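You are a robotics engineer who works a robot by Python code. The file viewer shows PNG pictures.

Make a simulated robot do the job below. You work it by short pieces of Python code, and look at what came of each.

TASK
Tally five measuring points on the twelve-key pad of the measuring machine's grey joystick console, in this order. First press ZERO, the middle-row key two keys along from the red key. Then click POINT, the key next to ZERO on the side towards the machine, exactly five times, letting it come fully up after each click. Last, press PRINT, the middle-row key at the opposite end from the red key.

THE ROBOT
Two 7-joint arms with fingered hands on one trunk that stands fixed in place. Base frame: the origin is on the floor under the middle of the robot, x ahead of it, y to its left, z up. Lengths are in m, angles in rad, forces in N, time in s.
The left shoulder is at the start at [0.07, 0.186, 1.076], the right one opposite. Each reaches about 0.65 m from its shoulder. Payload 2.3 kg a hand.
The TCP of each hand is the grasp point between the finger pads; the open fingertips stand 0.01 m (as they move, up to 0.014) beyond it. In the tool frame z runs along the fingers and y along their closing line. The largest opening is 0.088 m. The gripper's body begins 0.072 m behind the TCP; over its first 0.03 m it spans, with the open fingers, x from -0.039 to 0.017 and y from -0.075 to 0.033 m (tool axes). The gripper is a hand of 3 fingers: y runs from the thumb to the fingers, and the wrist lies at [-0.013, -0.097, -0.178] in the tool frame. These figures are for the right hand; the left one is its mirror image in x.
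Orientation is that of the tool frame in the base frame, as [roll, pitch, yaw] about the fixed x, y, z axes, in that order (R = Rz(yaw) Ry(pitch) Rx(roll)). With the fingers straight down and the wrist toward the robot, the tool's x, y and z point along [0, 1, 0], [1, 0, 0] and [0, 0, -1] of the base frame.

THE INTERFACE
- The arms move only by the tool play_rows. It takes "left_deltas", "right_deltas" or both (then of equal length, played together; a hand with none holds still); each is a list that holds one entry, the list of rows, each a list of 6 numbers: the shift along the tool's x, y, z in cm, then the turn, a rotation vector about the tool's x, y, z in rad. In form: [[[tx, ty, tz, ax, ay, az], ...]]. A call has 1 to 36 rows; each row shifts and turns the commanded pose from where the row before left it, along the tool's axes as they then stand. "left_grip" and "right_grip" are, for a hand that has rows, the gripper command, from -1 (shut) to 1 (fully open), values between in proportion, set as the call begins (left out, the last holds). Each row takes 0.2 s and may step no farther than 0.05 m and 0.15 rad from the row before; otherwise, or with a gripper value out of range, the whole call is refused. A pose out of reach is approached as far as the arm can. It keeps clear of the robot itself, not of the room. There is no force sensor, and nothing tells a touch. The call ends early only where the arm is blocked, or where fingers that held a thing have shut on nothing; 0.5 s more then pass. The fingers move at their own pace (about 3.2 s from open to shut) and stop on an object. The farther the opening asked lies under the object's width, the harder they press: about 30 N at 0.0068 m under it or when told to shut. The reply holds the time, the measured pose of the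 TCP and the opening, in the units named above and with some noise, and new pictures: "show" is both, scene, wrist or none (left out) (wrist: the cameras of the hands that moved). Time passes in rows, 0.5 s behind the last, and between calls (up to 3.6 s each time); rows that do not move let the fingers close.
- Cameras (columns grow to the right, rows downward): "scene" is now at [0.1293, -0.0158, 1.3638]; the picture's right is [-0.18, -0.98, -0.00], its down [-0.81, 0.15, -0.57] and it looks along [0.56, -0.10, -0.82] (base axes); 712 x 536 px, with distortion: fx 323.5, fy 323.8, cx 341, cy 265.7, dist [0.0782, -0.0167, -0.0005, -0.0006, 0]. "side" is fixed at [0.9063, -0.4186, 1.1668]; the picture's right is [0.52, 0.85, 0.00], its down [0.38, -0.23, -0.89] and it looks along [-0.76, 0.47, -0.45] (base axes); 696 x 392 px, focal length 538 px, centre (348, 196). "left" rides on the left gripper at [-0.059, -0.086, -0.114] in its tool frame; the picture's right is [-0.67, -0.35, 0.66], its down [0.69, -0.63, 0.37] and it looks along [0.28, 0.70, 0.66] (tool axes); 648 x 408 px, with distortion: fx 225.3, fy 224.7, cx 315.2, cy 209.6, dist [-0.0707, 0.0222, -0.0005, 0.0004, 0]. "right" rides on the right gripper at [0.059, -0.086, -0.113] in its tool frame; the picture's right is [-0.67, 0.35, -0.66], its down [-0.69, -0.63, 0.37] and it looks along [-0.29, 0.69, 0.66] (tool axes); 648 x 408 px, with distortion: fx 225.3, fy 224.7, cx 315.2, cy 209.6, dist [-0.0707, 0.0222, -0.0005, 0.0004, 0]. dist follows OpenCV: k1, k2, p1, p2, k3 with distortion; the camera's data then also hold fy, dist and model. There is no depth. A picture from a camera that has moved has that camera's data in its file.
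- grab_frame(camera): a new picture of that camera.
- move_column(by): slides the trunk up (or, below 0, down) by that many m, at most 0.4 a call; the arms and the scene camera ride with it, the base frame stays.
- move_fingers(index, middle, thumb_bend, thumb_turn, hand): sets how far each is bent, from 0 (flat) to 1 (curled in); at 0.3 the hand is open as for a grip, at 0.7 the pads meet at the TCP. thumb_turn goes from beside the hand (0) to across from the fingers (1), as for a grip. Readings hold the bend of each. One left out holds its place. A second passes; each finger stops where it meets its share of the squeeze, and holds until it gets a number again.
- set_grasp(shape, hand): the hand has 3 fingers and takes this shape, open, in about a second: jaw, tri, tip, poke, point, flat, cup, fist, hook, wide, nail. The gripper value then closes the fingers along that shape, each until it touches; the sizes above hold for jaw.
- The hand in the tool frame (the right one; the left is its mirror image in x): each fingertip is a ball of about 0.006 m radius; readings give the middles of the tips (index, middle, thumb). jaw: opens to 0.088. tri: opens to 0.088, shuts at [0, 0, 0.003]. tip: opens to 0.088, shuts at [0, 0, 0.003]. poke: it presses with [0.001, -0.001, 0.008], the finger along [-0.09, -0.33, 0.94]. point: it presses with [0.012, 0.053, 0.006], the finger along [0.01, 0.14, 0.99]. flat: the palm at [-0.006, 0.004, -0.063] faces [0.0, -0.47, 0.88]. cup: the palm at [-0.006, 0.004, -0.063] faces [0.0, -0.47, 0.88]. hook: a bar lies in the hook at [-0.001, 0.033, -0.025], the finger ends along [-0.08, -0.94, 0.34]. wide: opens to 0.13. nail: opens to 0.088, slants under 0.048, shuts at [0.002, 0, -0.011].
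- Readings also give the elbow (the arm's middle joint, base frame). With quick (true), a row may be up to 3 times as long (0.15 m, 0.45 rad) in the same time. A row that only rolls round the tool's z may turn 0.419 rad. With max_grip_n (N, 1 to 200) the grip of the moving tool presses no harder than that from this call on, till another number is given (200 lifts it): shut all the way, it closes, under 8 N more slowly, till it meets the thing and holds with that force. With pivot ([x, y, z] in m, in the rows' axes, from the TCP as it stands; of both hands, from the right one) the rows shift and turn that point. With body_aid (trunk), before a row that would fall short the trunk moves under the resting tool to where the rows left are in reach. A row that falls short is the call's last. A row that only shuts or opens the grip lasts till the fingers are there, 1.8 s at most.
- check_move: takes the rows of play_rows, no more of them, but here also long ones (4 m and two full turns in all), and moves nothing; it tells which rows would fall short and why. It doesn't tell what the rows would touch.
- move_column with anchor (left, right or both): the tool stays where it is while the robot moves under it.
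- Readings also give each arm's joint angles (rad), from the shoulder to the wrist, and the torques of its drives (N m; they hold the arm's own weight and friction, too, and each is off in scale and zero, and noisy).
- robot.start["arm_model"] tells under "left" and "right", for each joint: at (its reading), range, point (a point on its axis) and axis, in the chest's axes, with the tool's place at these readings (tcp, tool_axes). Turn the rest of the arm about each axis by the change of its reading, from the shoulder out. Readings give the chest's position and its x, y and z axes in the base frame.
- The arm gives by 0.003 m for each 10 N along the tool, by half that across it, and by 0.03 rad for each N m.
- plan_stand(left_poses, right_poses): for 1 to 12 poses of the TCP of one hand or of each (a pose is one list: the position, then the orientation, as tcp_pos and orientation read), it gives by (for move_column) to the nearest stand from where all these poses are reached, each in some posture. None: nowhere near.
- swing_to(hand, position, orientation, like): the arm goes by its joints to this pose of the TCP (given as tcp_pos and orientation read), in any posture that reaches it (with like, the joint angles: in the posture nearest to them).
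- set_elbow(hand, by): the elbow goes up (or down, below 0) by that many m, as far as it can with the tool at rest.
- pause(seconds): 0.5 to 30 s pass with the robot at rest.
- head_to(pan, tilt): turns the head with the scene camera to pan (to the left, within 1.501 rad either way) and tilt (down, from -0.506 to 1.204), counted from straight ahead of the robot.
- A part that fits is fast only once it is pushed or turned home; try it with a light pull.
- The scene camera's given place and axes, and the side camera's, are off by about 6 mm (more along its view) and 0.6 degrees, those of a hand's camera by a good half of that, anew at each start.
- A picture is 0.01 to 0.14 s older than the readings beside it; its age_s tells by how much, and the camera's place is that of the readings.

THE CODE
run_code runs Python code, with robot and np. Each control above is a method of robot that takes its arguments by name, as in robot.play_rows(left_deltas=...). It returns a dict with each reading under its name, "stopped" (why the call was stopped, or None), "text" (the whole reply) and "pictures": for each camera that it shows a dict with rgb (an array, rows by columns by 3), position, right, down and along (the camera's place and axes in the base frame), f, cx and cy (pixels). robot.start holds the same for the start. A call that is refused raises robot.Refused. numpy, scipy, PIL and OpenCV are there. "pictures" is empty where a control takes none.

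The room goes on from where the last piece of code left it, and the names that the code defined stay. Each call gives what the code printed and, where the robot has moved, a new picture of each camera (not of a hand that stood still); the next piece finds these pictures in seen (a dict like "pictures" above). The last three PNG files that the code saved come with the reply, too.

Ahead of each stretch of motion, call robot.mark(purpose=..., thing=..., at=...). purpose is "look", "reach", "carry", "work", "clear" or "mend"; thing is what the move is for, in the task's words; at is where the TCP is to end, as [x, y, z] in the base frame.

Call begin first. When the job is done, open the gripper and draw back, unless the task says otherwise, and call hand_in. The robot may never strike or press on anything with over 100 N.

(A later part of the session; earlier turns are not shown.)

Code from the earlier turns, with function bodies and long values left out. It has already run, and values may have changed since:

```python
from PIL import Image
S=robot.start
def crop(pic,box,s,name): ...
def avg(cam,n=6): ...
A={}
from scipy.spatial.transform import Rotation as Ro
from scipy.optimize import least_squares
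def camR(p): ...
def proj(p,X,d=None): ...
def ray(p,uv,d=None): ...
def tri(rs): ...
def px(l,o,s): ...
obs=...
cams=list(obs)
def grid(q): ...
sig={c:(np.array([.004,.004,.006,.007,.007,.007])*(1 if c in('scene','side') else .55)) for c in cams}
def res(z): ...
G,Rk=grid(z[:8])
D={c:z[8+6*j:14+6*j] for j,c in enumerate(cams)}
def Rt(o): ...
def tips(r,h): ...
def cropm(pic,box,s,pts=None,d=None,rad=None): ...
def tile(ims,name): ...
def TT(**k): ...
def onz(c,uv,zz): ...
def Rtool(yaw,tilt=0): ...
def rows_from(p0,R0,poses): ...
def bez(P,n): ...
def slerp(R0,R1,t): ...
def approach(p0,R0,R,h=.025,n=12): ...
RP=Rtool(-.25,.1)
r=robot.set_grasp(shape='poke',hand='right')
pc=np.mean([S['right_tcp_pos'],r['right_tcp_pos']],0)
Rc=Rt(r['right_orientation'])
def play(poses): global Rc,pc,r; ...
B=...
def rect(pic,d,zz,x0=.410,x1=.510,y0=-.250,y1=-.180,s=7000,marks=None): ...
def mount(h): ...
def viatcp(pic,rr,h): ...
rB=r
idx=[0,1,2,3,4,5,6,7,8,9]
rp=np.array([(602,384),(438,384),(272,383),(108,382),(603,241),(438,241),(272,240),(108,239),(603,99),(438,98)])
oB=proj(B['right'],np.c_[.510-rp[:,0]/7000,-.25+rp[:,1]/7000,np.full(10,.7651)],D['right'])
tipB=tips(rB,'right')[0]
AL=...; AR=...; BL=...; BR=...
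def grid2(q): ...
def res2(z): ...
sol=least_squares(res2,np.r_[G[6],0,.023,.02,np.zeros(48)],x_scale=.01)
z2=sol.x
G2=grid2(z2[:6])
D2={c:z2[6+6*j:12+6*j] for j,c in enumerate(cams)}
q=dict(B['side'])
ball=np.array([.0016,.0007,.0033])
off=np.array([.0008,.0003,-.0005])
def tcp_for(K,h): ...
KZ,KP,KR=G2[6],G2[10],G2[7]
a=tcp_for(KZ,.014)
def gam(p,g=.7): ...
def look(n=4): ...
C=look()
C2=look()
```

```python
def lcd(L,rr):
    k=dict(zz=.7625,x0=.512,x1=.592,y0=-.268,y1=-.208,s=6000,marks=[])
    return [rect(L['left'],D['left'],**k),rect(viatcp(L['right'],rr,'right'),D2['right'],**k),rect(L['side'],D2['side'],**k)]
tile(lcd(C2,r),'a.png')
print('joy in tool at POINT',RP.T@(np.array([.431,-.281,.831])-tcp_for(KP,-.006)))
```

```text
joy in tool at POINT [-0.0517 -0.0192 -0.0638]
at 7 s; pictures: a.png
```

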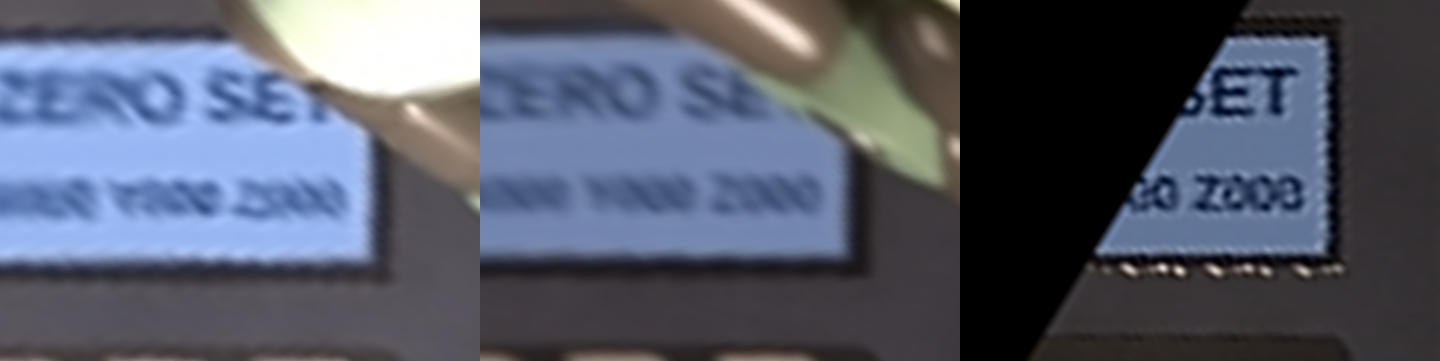

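```python
def lcd(L,rr):
    k=dict(zz=.7625,x0=.522,x1=.602,y0=-.268,y1=-.218,s=6000,marks=[])
    return [rect(L['left'],D['left'],**k),rect(viatcp(L['right'],rr,'right'),D2['right'],**k),rect(L['side'],D2['side'],**k)]
def hop(K0,K1):
    return [(tcp_for(K0,.001),RP),(tcp_for(.93*K0+.07*K1,.008),RP),(tcp_for(.5*K0+.5*K1,.011),RP),(tcp_for(.05*K0+.95*K1,.008),RP)]
def down(K): return [(tcp_for(K,h),RP) for h in (.002,-.002,-.005,-.0065)]
def up(K): return [(tcp_for(K,h),RP) for h in (0,.007)]
robot.mark(purpose='work',thing='POINT key',at=[float(x) for x in tcp_for(KP,-.0065)])
play(hop(KZ,KP)+down(KP)); Ld=look(); rd=r
play(up(KP)); Lu=look()
tile([cropm(gam(q['side']),(270,310,315,355),10) for q in (A,Ld,Lu)],'a.png')
tile(lcd(Lu,r),'b.png')
tile([cropm(gam(q['right']),(240,190,480,380),3) for q in (Ld,Lu)],'c.png')
```

```text
stopped None t 8.9 cmd [ 0.4685 -0.2372  0.769 ] meas [0.4673, -0.2358, 0.7714] rot err [-0.0026 -0.002   0.0032]
tip [0.0011, -0.0003, 0.0027] [ 0.4675 -0.2347  0.7687] bend [0.71, 0.93, 1.0, 1.0] tq [4.03, -0.23, -0.22, -0.27, -0.01, -0.03, -0.03] chest [0.0036, -0.0016, 1.0761]
stopped None t 9.8 cmd [ 0.4685 -0.2372  0.7825] meas [0.4685, -0.2368, 0.7834] rot err [-0.0031  0.0002  0.0042]
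tip [0.0024, -0.0015, 0.0022] [ 0.4678 -0.2342  0.7811] bend [0.71, 0.93, 1.0, 1.0] tq [5.65, 0.3, -0.98, -1.0, 0.15, 0.26, 0.01] chest [0.006, -0.0008, 1.076]
at 10 s; pictures: scene, right, side, a.png, b.png, c.png
```

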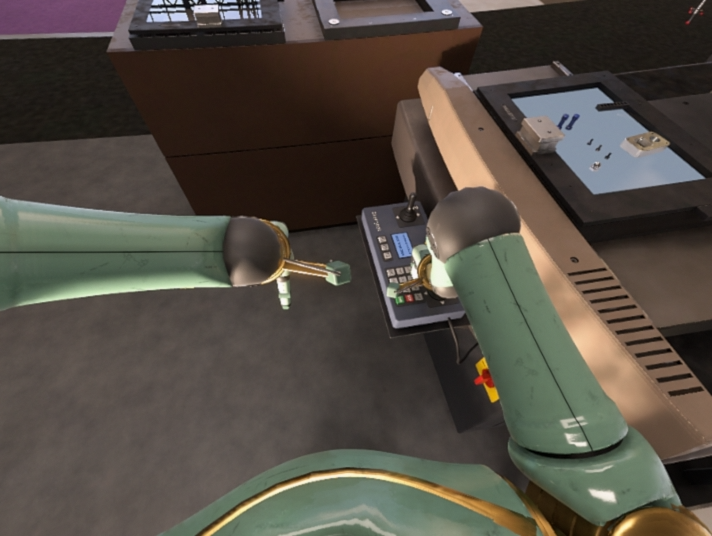

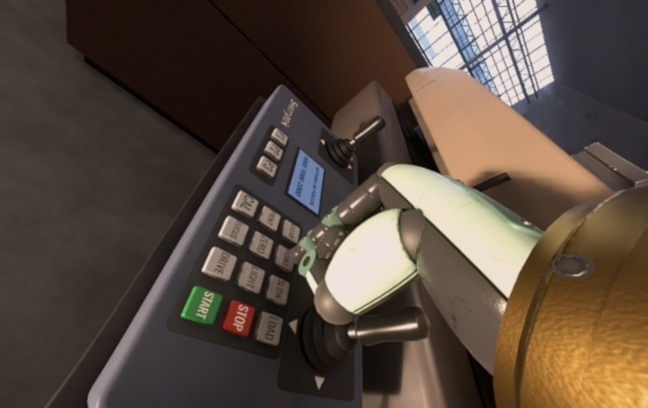

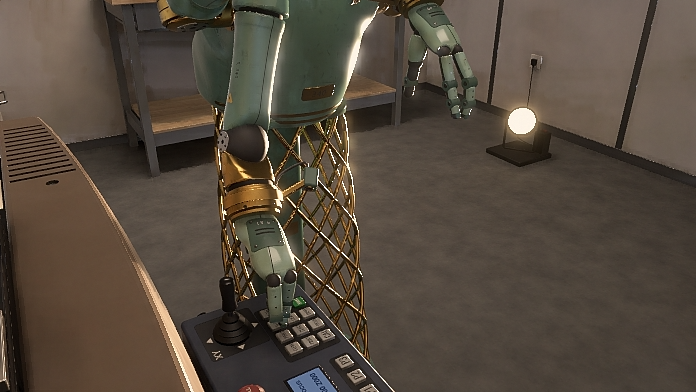

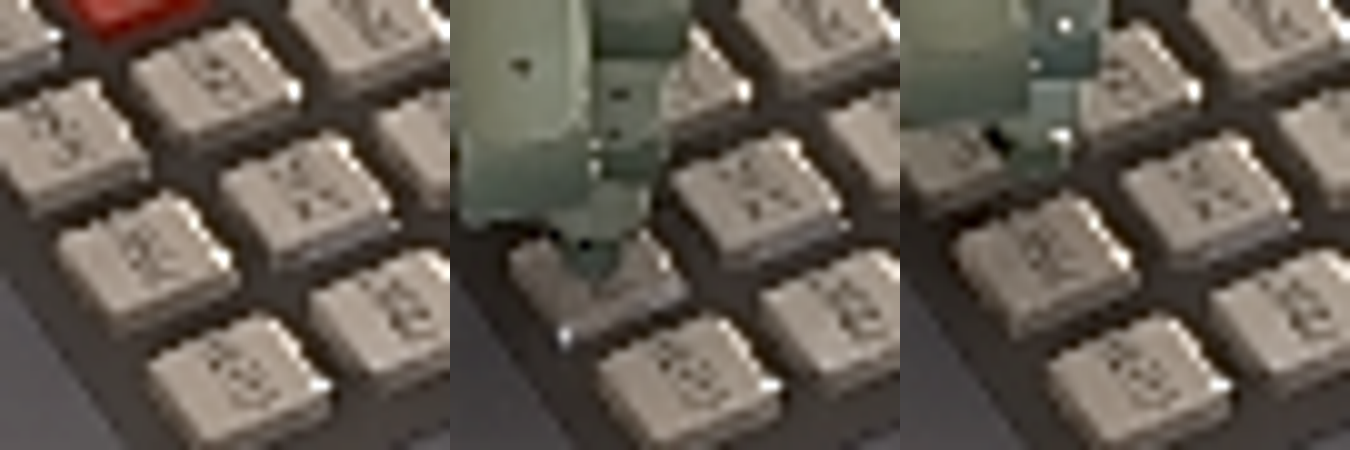

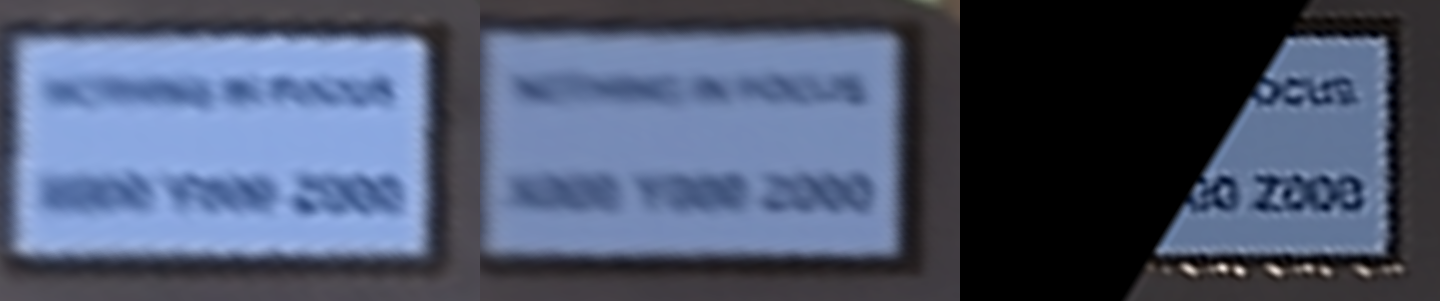

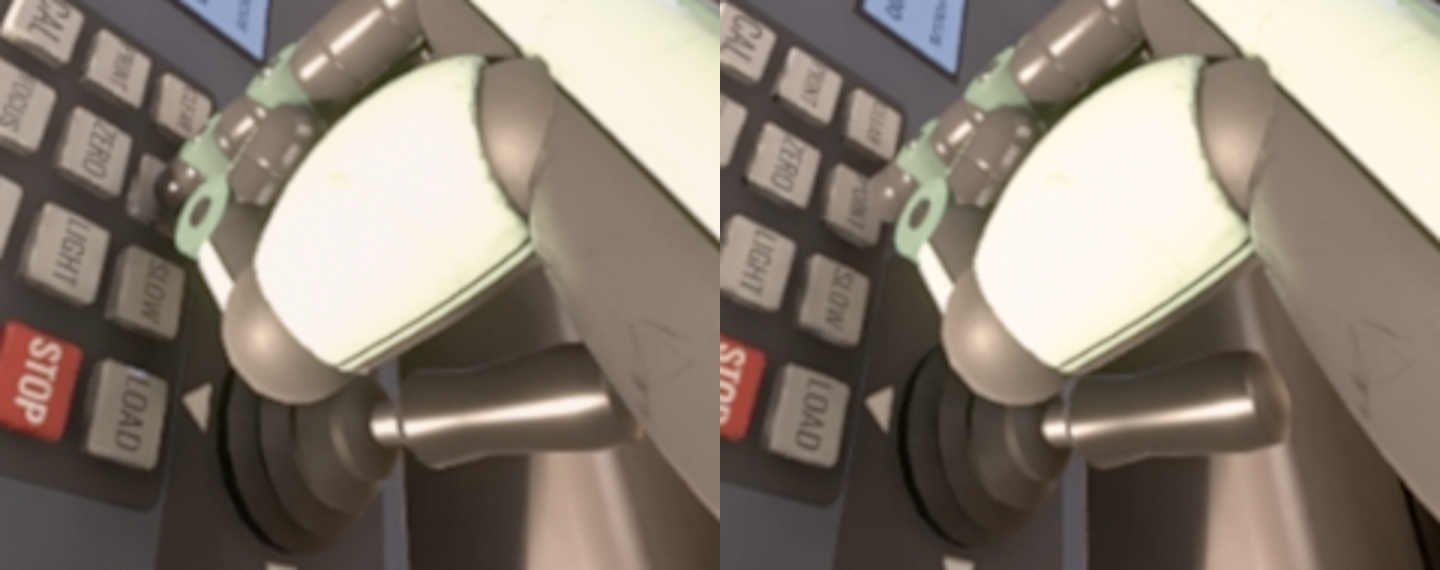

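```python
def down(K): return [(tcp_for(K,h),RP) for h in (.002,-.002,-.005,-.007)]
robot.mark(purpose='work',thing='POINT key',at=[float(x) for x in tcp_for(KP,-.007)])
Ds=[Ld];Us=[Lu];rU=[r]
for i in range(4):
    play(down(KP)); Ds.append(look(3))
    if r['stopped']: break
    play(up(KP)); Us.append(look(3)); rU.append(r)
    if r['stopped']: break
def tile2(rows,name):
    W=max(sum(i.width for i in ims) for ims in rows);o=Image.new('RGB',(W,sum(ims[0].height for ims in rows)));y=0
    for ims in rows:
        x=0
        for i in ims:o.paste(i,(x,y));x+=i.width
        y+=ims[0].height
    o.save(name)
tile2([[cropm(gam(q['side']),(270,318,302,354),9) for q in L] for L in (Ds,Us)],'a.png')
tile2([lcd(L,rr) for L,rr in zip(Us[1:],rU[1:])],'b.png')
```

```text
stopped None t 11.1 cmd [ 0.4685 -0.2372  0.7685] meas [0.4673, -0.2365, 0.7712] rot err [-0.0035 -0.0018  0.0032]
tip [0.0024, -0.0015, 0.0022] [ 0.4667 -0.2339  0.7689] bend [0.72, 0.93, 1.0, 1.0] tq [4.27, 0.23, -0.28, -0.66, -0.07, 0.0, -0.01] chest [0.0048, 0.0004, 1.0764]
stopped None t 12.0 cmd [ 0.4685 -0.2372  0.7825] meas [0.4679, -0.2371, 0.7837] rot err [-0.0031  0.0002  0.0062]
tip [0.0015, 0.0012, 0.0032] [ 0.4697 -0.236   0.7806] bend [0.7, 0.93, 1.0, 1.0] tq [6.34, 0.37, -1.01, -0.88, 0.11, 0.37, -0.01] chest [0.0051, 0.0002, 1.0758]
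stopped None t 13.1 cmd [ 0.4685 -0.2372  0.7685] meas [0.4678, -0.235, 0.7711] rot err [-0.0048 -0.0025  0.0022]
tip [0.0021, -0.0014, 0.0021] [ 0.4672 -0.2327  0.7689] bend [0.71, 0.93, 1.0, 1.0] tq [3.45, -0.84, 0.2, 0.42, -0.13, -0.16, -0.04] chest [0.0037, -0.0012, 1.0767]
stopped None t 14.0 cmd [ 0.4685 -0.2372  0.7825] meas [0.468, -0.2374, 0.7822] rot err [-0.0023 -0.0011  0.0072]
tip [0.0019, 0.0016, 0.0017] [ 0.4702 -0.236   0.7807] bend [0.71, 0.93, 1.0, 1.0] tq [5.7, -0.4, -0.97, -1.07, 0.19, 0.27, 0.02] chest [0.0049, -0.0013, 1.0765]
stopped None t 15.2 cmd [ 0.4685 -0.2372  0.7685] meas [0.4676, -0.2362, 0.7719] rot err [-0.0045 -0.0057  0.0032]
tip [0.0019, 0.0016, 0.0017] [ 0.4698 -0.2348  0.7704] bend [0.71, 0.93, 1.0, 1.0] tq [3.65, 0.25, -0.3, -0.23, -0.03, -0.3, -0.05] chest [0.0036, -0.0002, 1.0767]
stopped None t 16.1 cmd [ 0.4685 -0.2372  0.7825] meas [0.4673, -0.2356, 0.7829] rot err [-0.006   0.0009  0.0042]
tip [0.0021, -0.0023, 0.0018] [ 0.4658 -0.2331  0.7809] bend [0.71, 0.93, 1.0, 1.0] tq [5.69, 0.29, -0.97, -1.02, 0.15, 0.27, 0.01] chest [0.0052, -0.0009, 1.0763]
stopped None t 17.4 cmd [ 0.4685 -0.2372  0.7685] meas [0.4668, -0.2376, 0.7715] rot err [-0.0062 -0.0042  0.0052]
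tip [0.0019, -0.0007, 0.0021] [ 0.4668 -0.2357  0.7693] bend [0.71, 0.93, 1.0, 1.0] tq [4.51, 0.21, -0.14, -0.26, -0.18, -0.22, -0.03] chest [0.0045, 0.001, 1.0753]
stopped None t 18.3 cmd [ 0.4685 -0.2372  0.7825] meas [0.4674, -0.2354, 0.7843] rot err [-0.0018  0.0009  0.0062]
tip [0.0022, 0.0011, 0.0028] [ 0.4693 -0.2336  0.7816] bend [0.71, 0.93, 1.0, 1.0] tq [5.67, 0.09, -0.96, -1.07, 0.18, 0.26, 0.0] chest [0.0058, -0.0005, 1.0761]
at 18 s; pictures: scene, side, a.png, b.png
```

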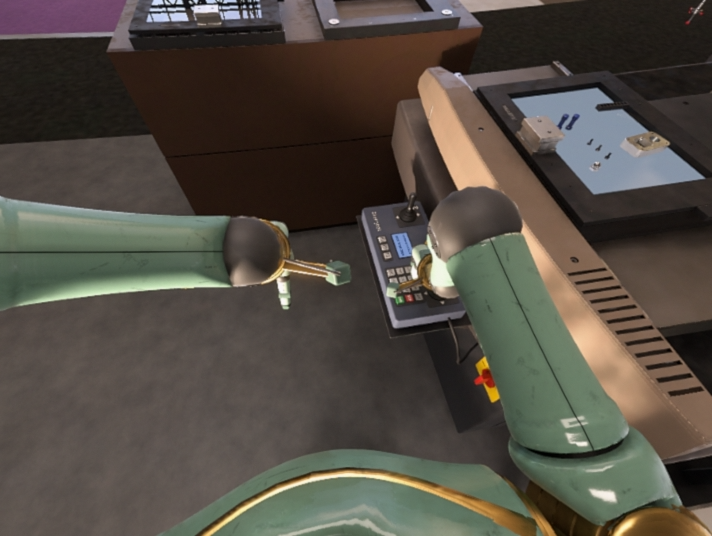

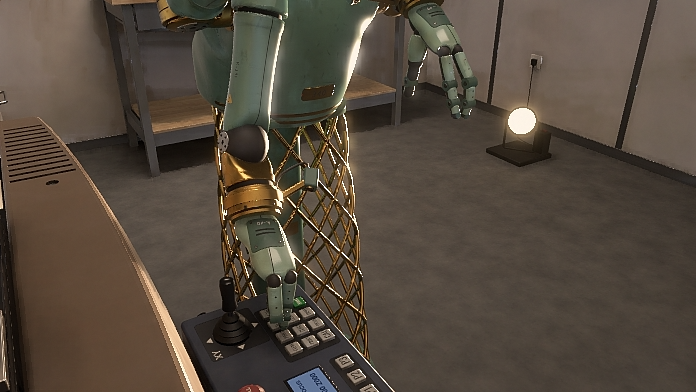

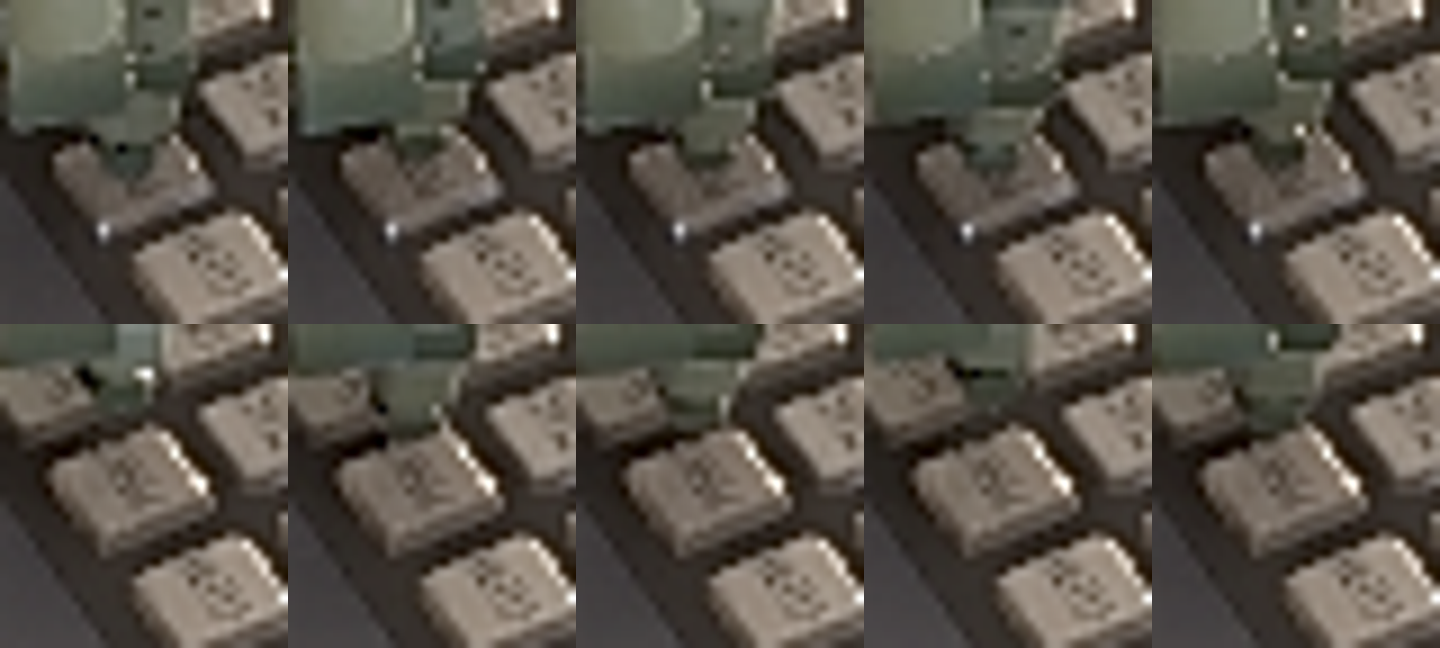

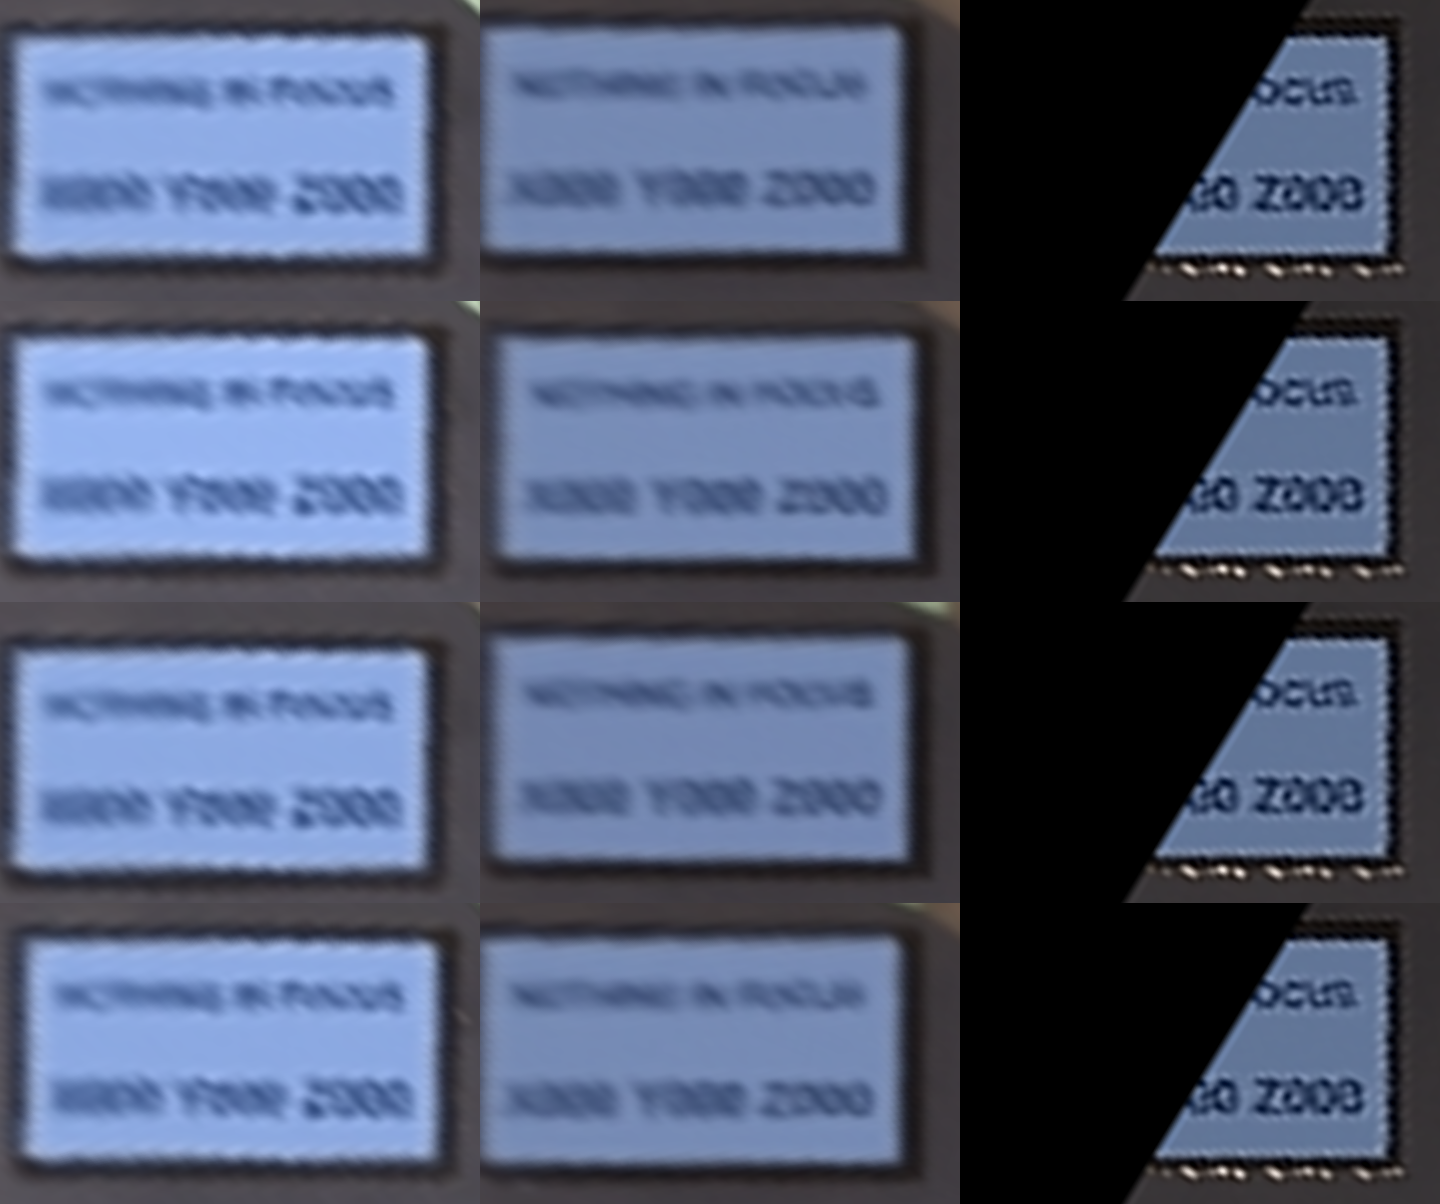

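```python
K=KR+[.0012,-.0003,0]
poses=[(tcp_for((1-t)*KP+t*K,h),RP) for t,h in ((.2,.010),(.65,.011),(.96,.008))]+down(K)
robot.mark(purpose='work',thing='PRINT key',at=[float(x) for x in poses[-1][0]])
play(poses); Lp=look()
tile([cropm(gam(q['side']),(285,315,335,360),12) for q in (A,Lp)],'a.png')
tile(lcd(Lp,r),'b.png')
```

```text
stopped None t 20.1 cmd [ 0.4928 -0.2175  0.7685] meas [0.493, -0.2173, 0.7715] rot err [-0.0026 -0.0061  0.0052]
tip [0.0017, 0.0002, 0.0025] [ 0.4939 -0.2158  0.769 ] bend [0.71, 0.93, 1.0, 1.0] tq [3.1, 0.39, -0.03, 0.12, -0.17, -0.5, -0.08] chest [0.0032, -0.0008, 1.076]
at 20 s; pictures: scene, right, side, a.png, b.png
```

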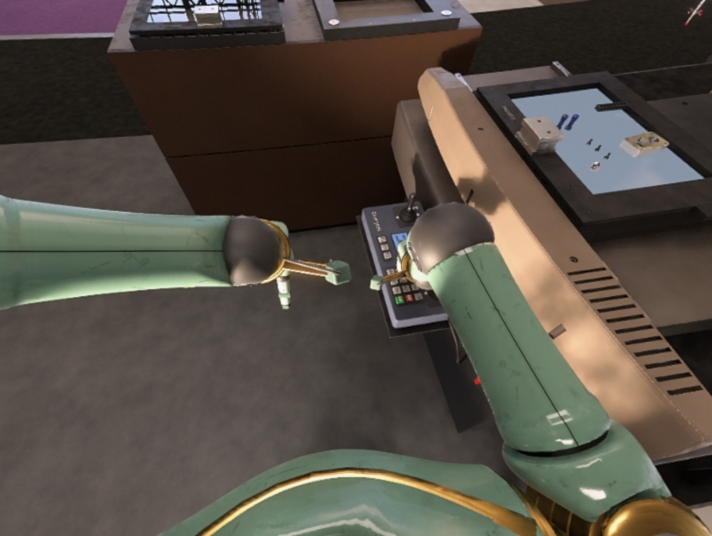

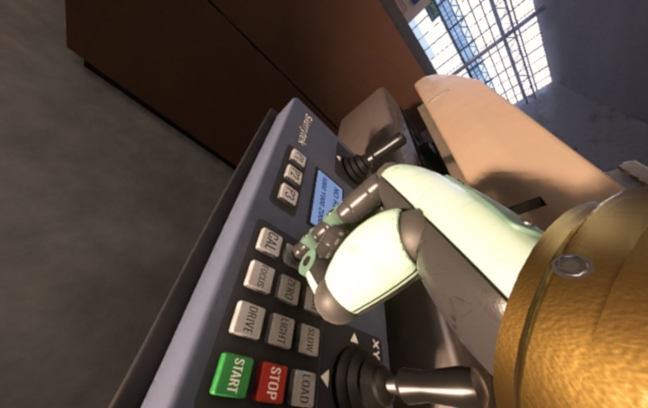

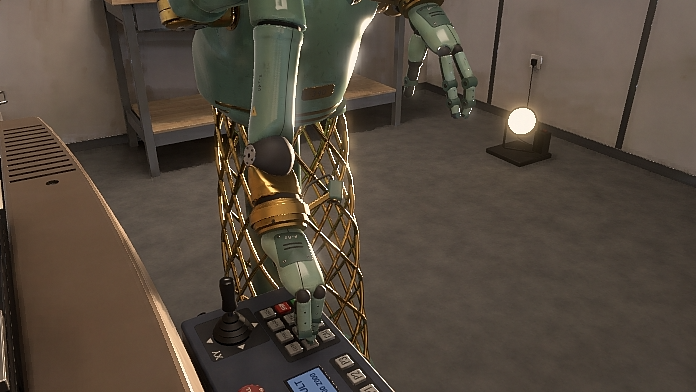

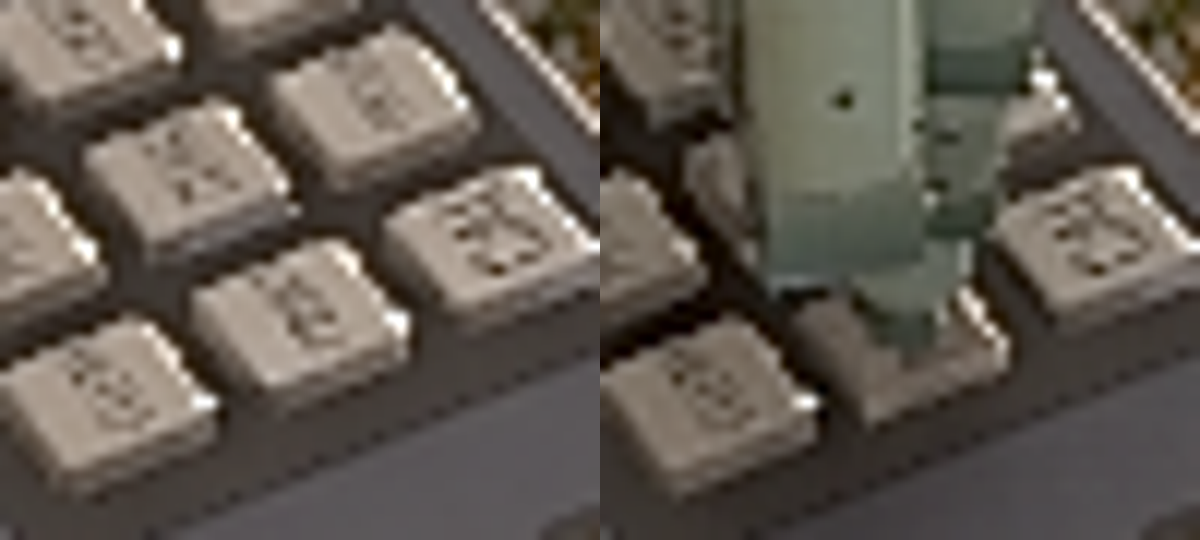

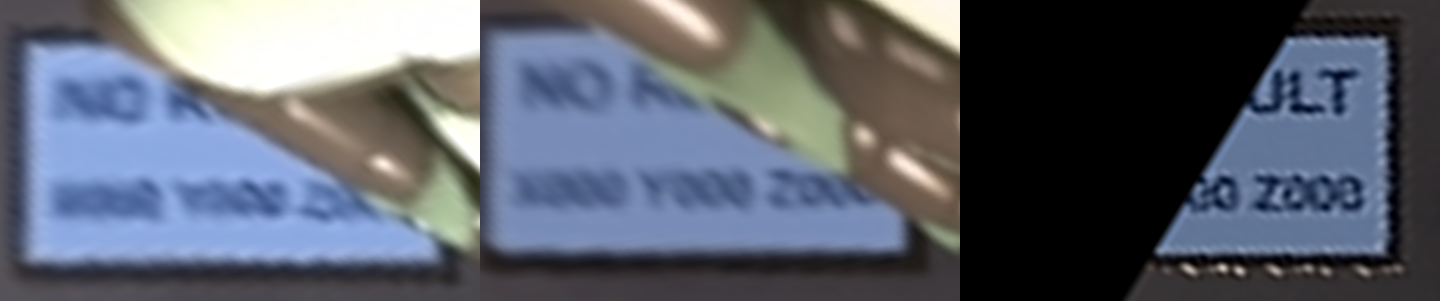

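```python
pe=np.array([.43,-.235,.94])
s,ps=bez([pc,pc+[0,0,.1],pe],8)
poses=[(p,slerp(RP,Rtool(0),t*t)) for t,p in zip(s,ps)]
ck=robot.check_move(right_deltas=[rows_from(pc,Rc,poses)]); print(ck['text'])
if ck['text'].startswith('every'):
    robot.mark(purpose='clear',thing='joystick console',at=[float(x) for x in pe])
    play(poses)
    if not r['stopped']:
        r=robot.set_grasp(shape='jaw',hand='right'); print(r['right_grip_width'],r['right_bend'])
    Le=look()
    tile([cropm(gam(q['side']),(190,270,370,392),4) for q in (A,Le)],'a.png')
    tile(lcd(Le,r),'b.png')
```

```text
every row is in reach
right fingertips at the last pose, as now bent (base frame): [[0.429, -0.232, 0.937], [0.426, -0.242, 0.979], [0.426, -0.229, 0.975]]
stopped None t 22.1 cmd [ 0.43  -0.235  0.94 ] meas [0.4303, -0.2336, 0.9413] rot err [-0.006  -0.0036  0.0022]
tip [0.0017, 0.0012, 0.0031] [ 0.4315 -0.2319  0.9382] bend [0.71, 0.93, 1.0, 1.0] tq [4.11, -1.35, 0.55, -1.85, 0.15, 0.28, 0.05] chest [0.0047, -0.0019, 1.0758]
0.0795 [0.33, 0.34, 0.35, 0.98]
at 23 s; pictures: scene, right, side, a.png, b.png
```

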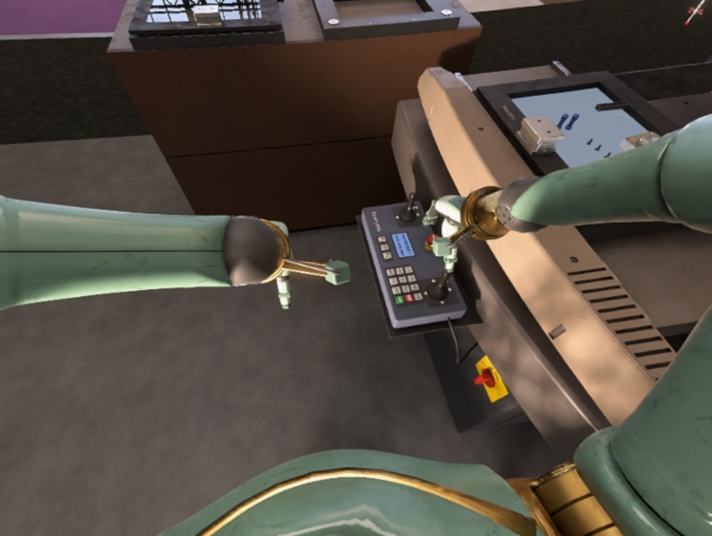

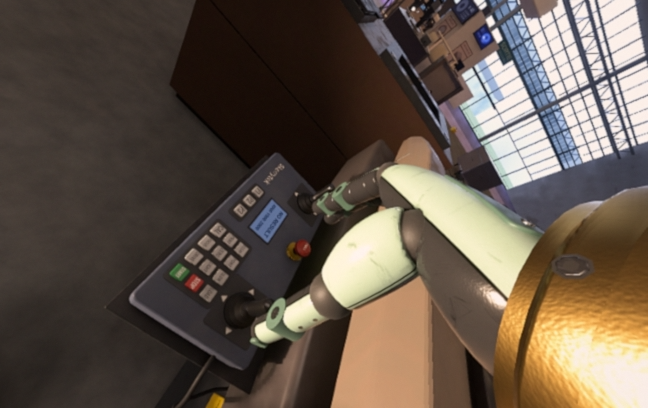

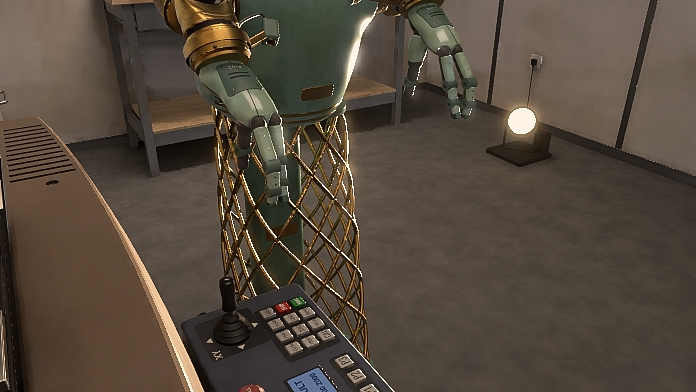

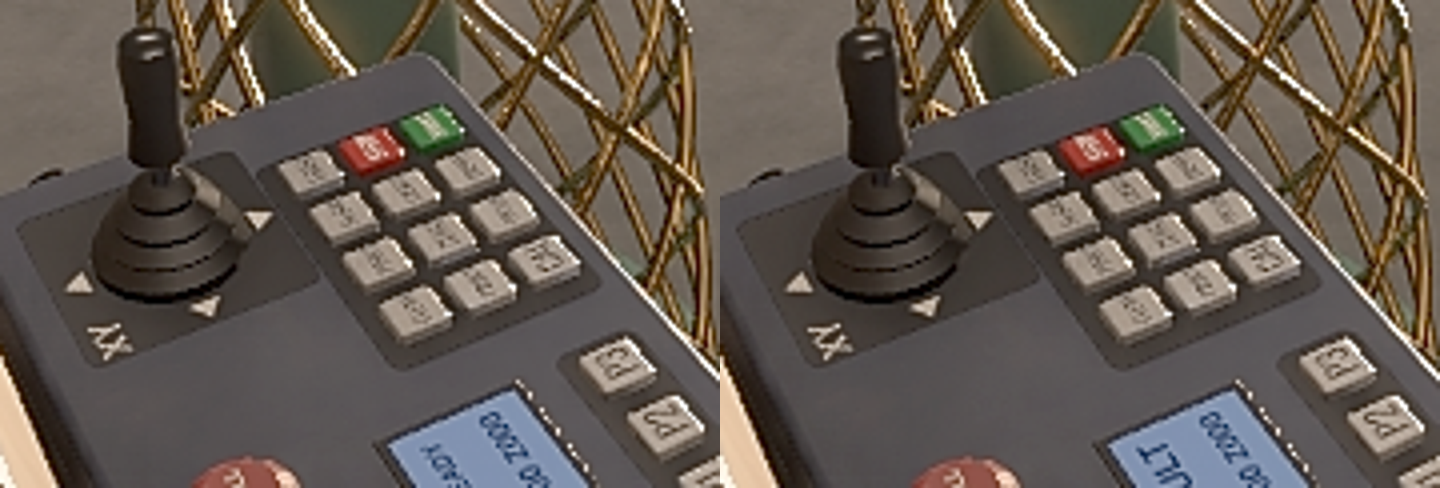

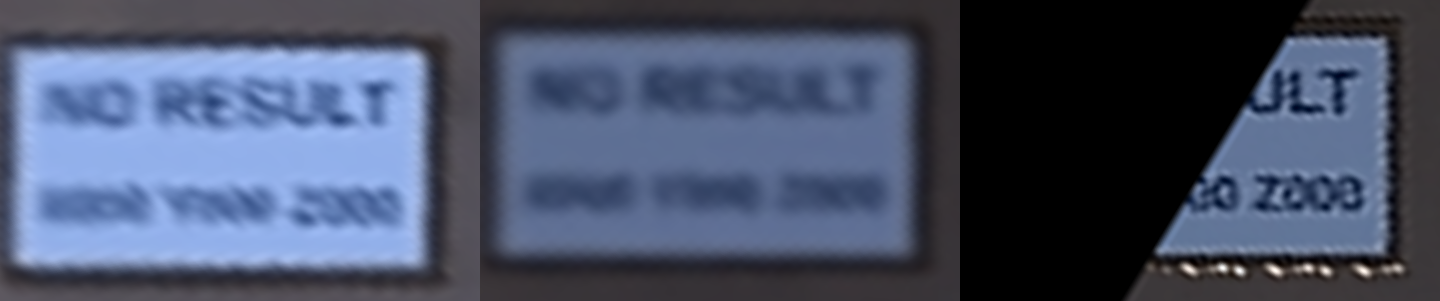

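Request:
hand_in()

```text
Handed in.
```

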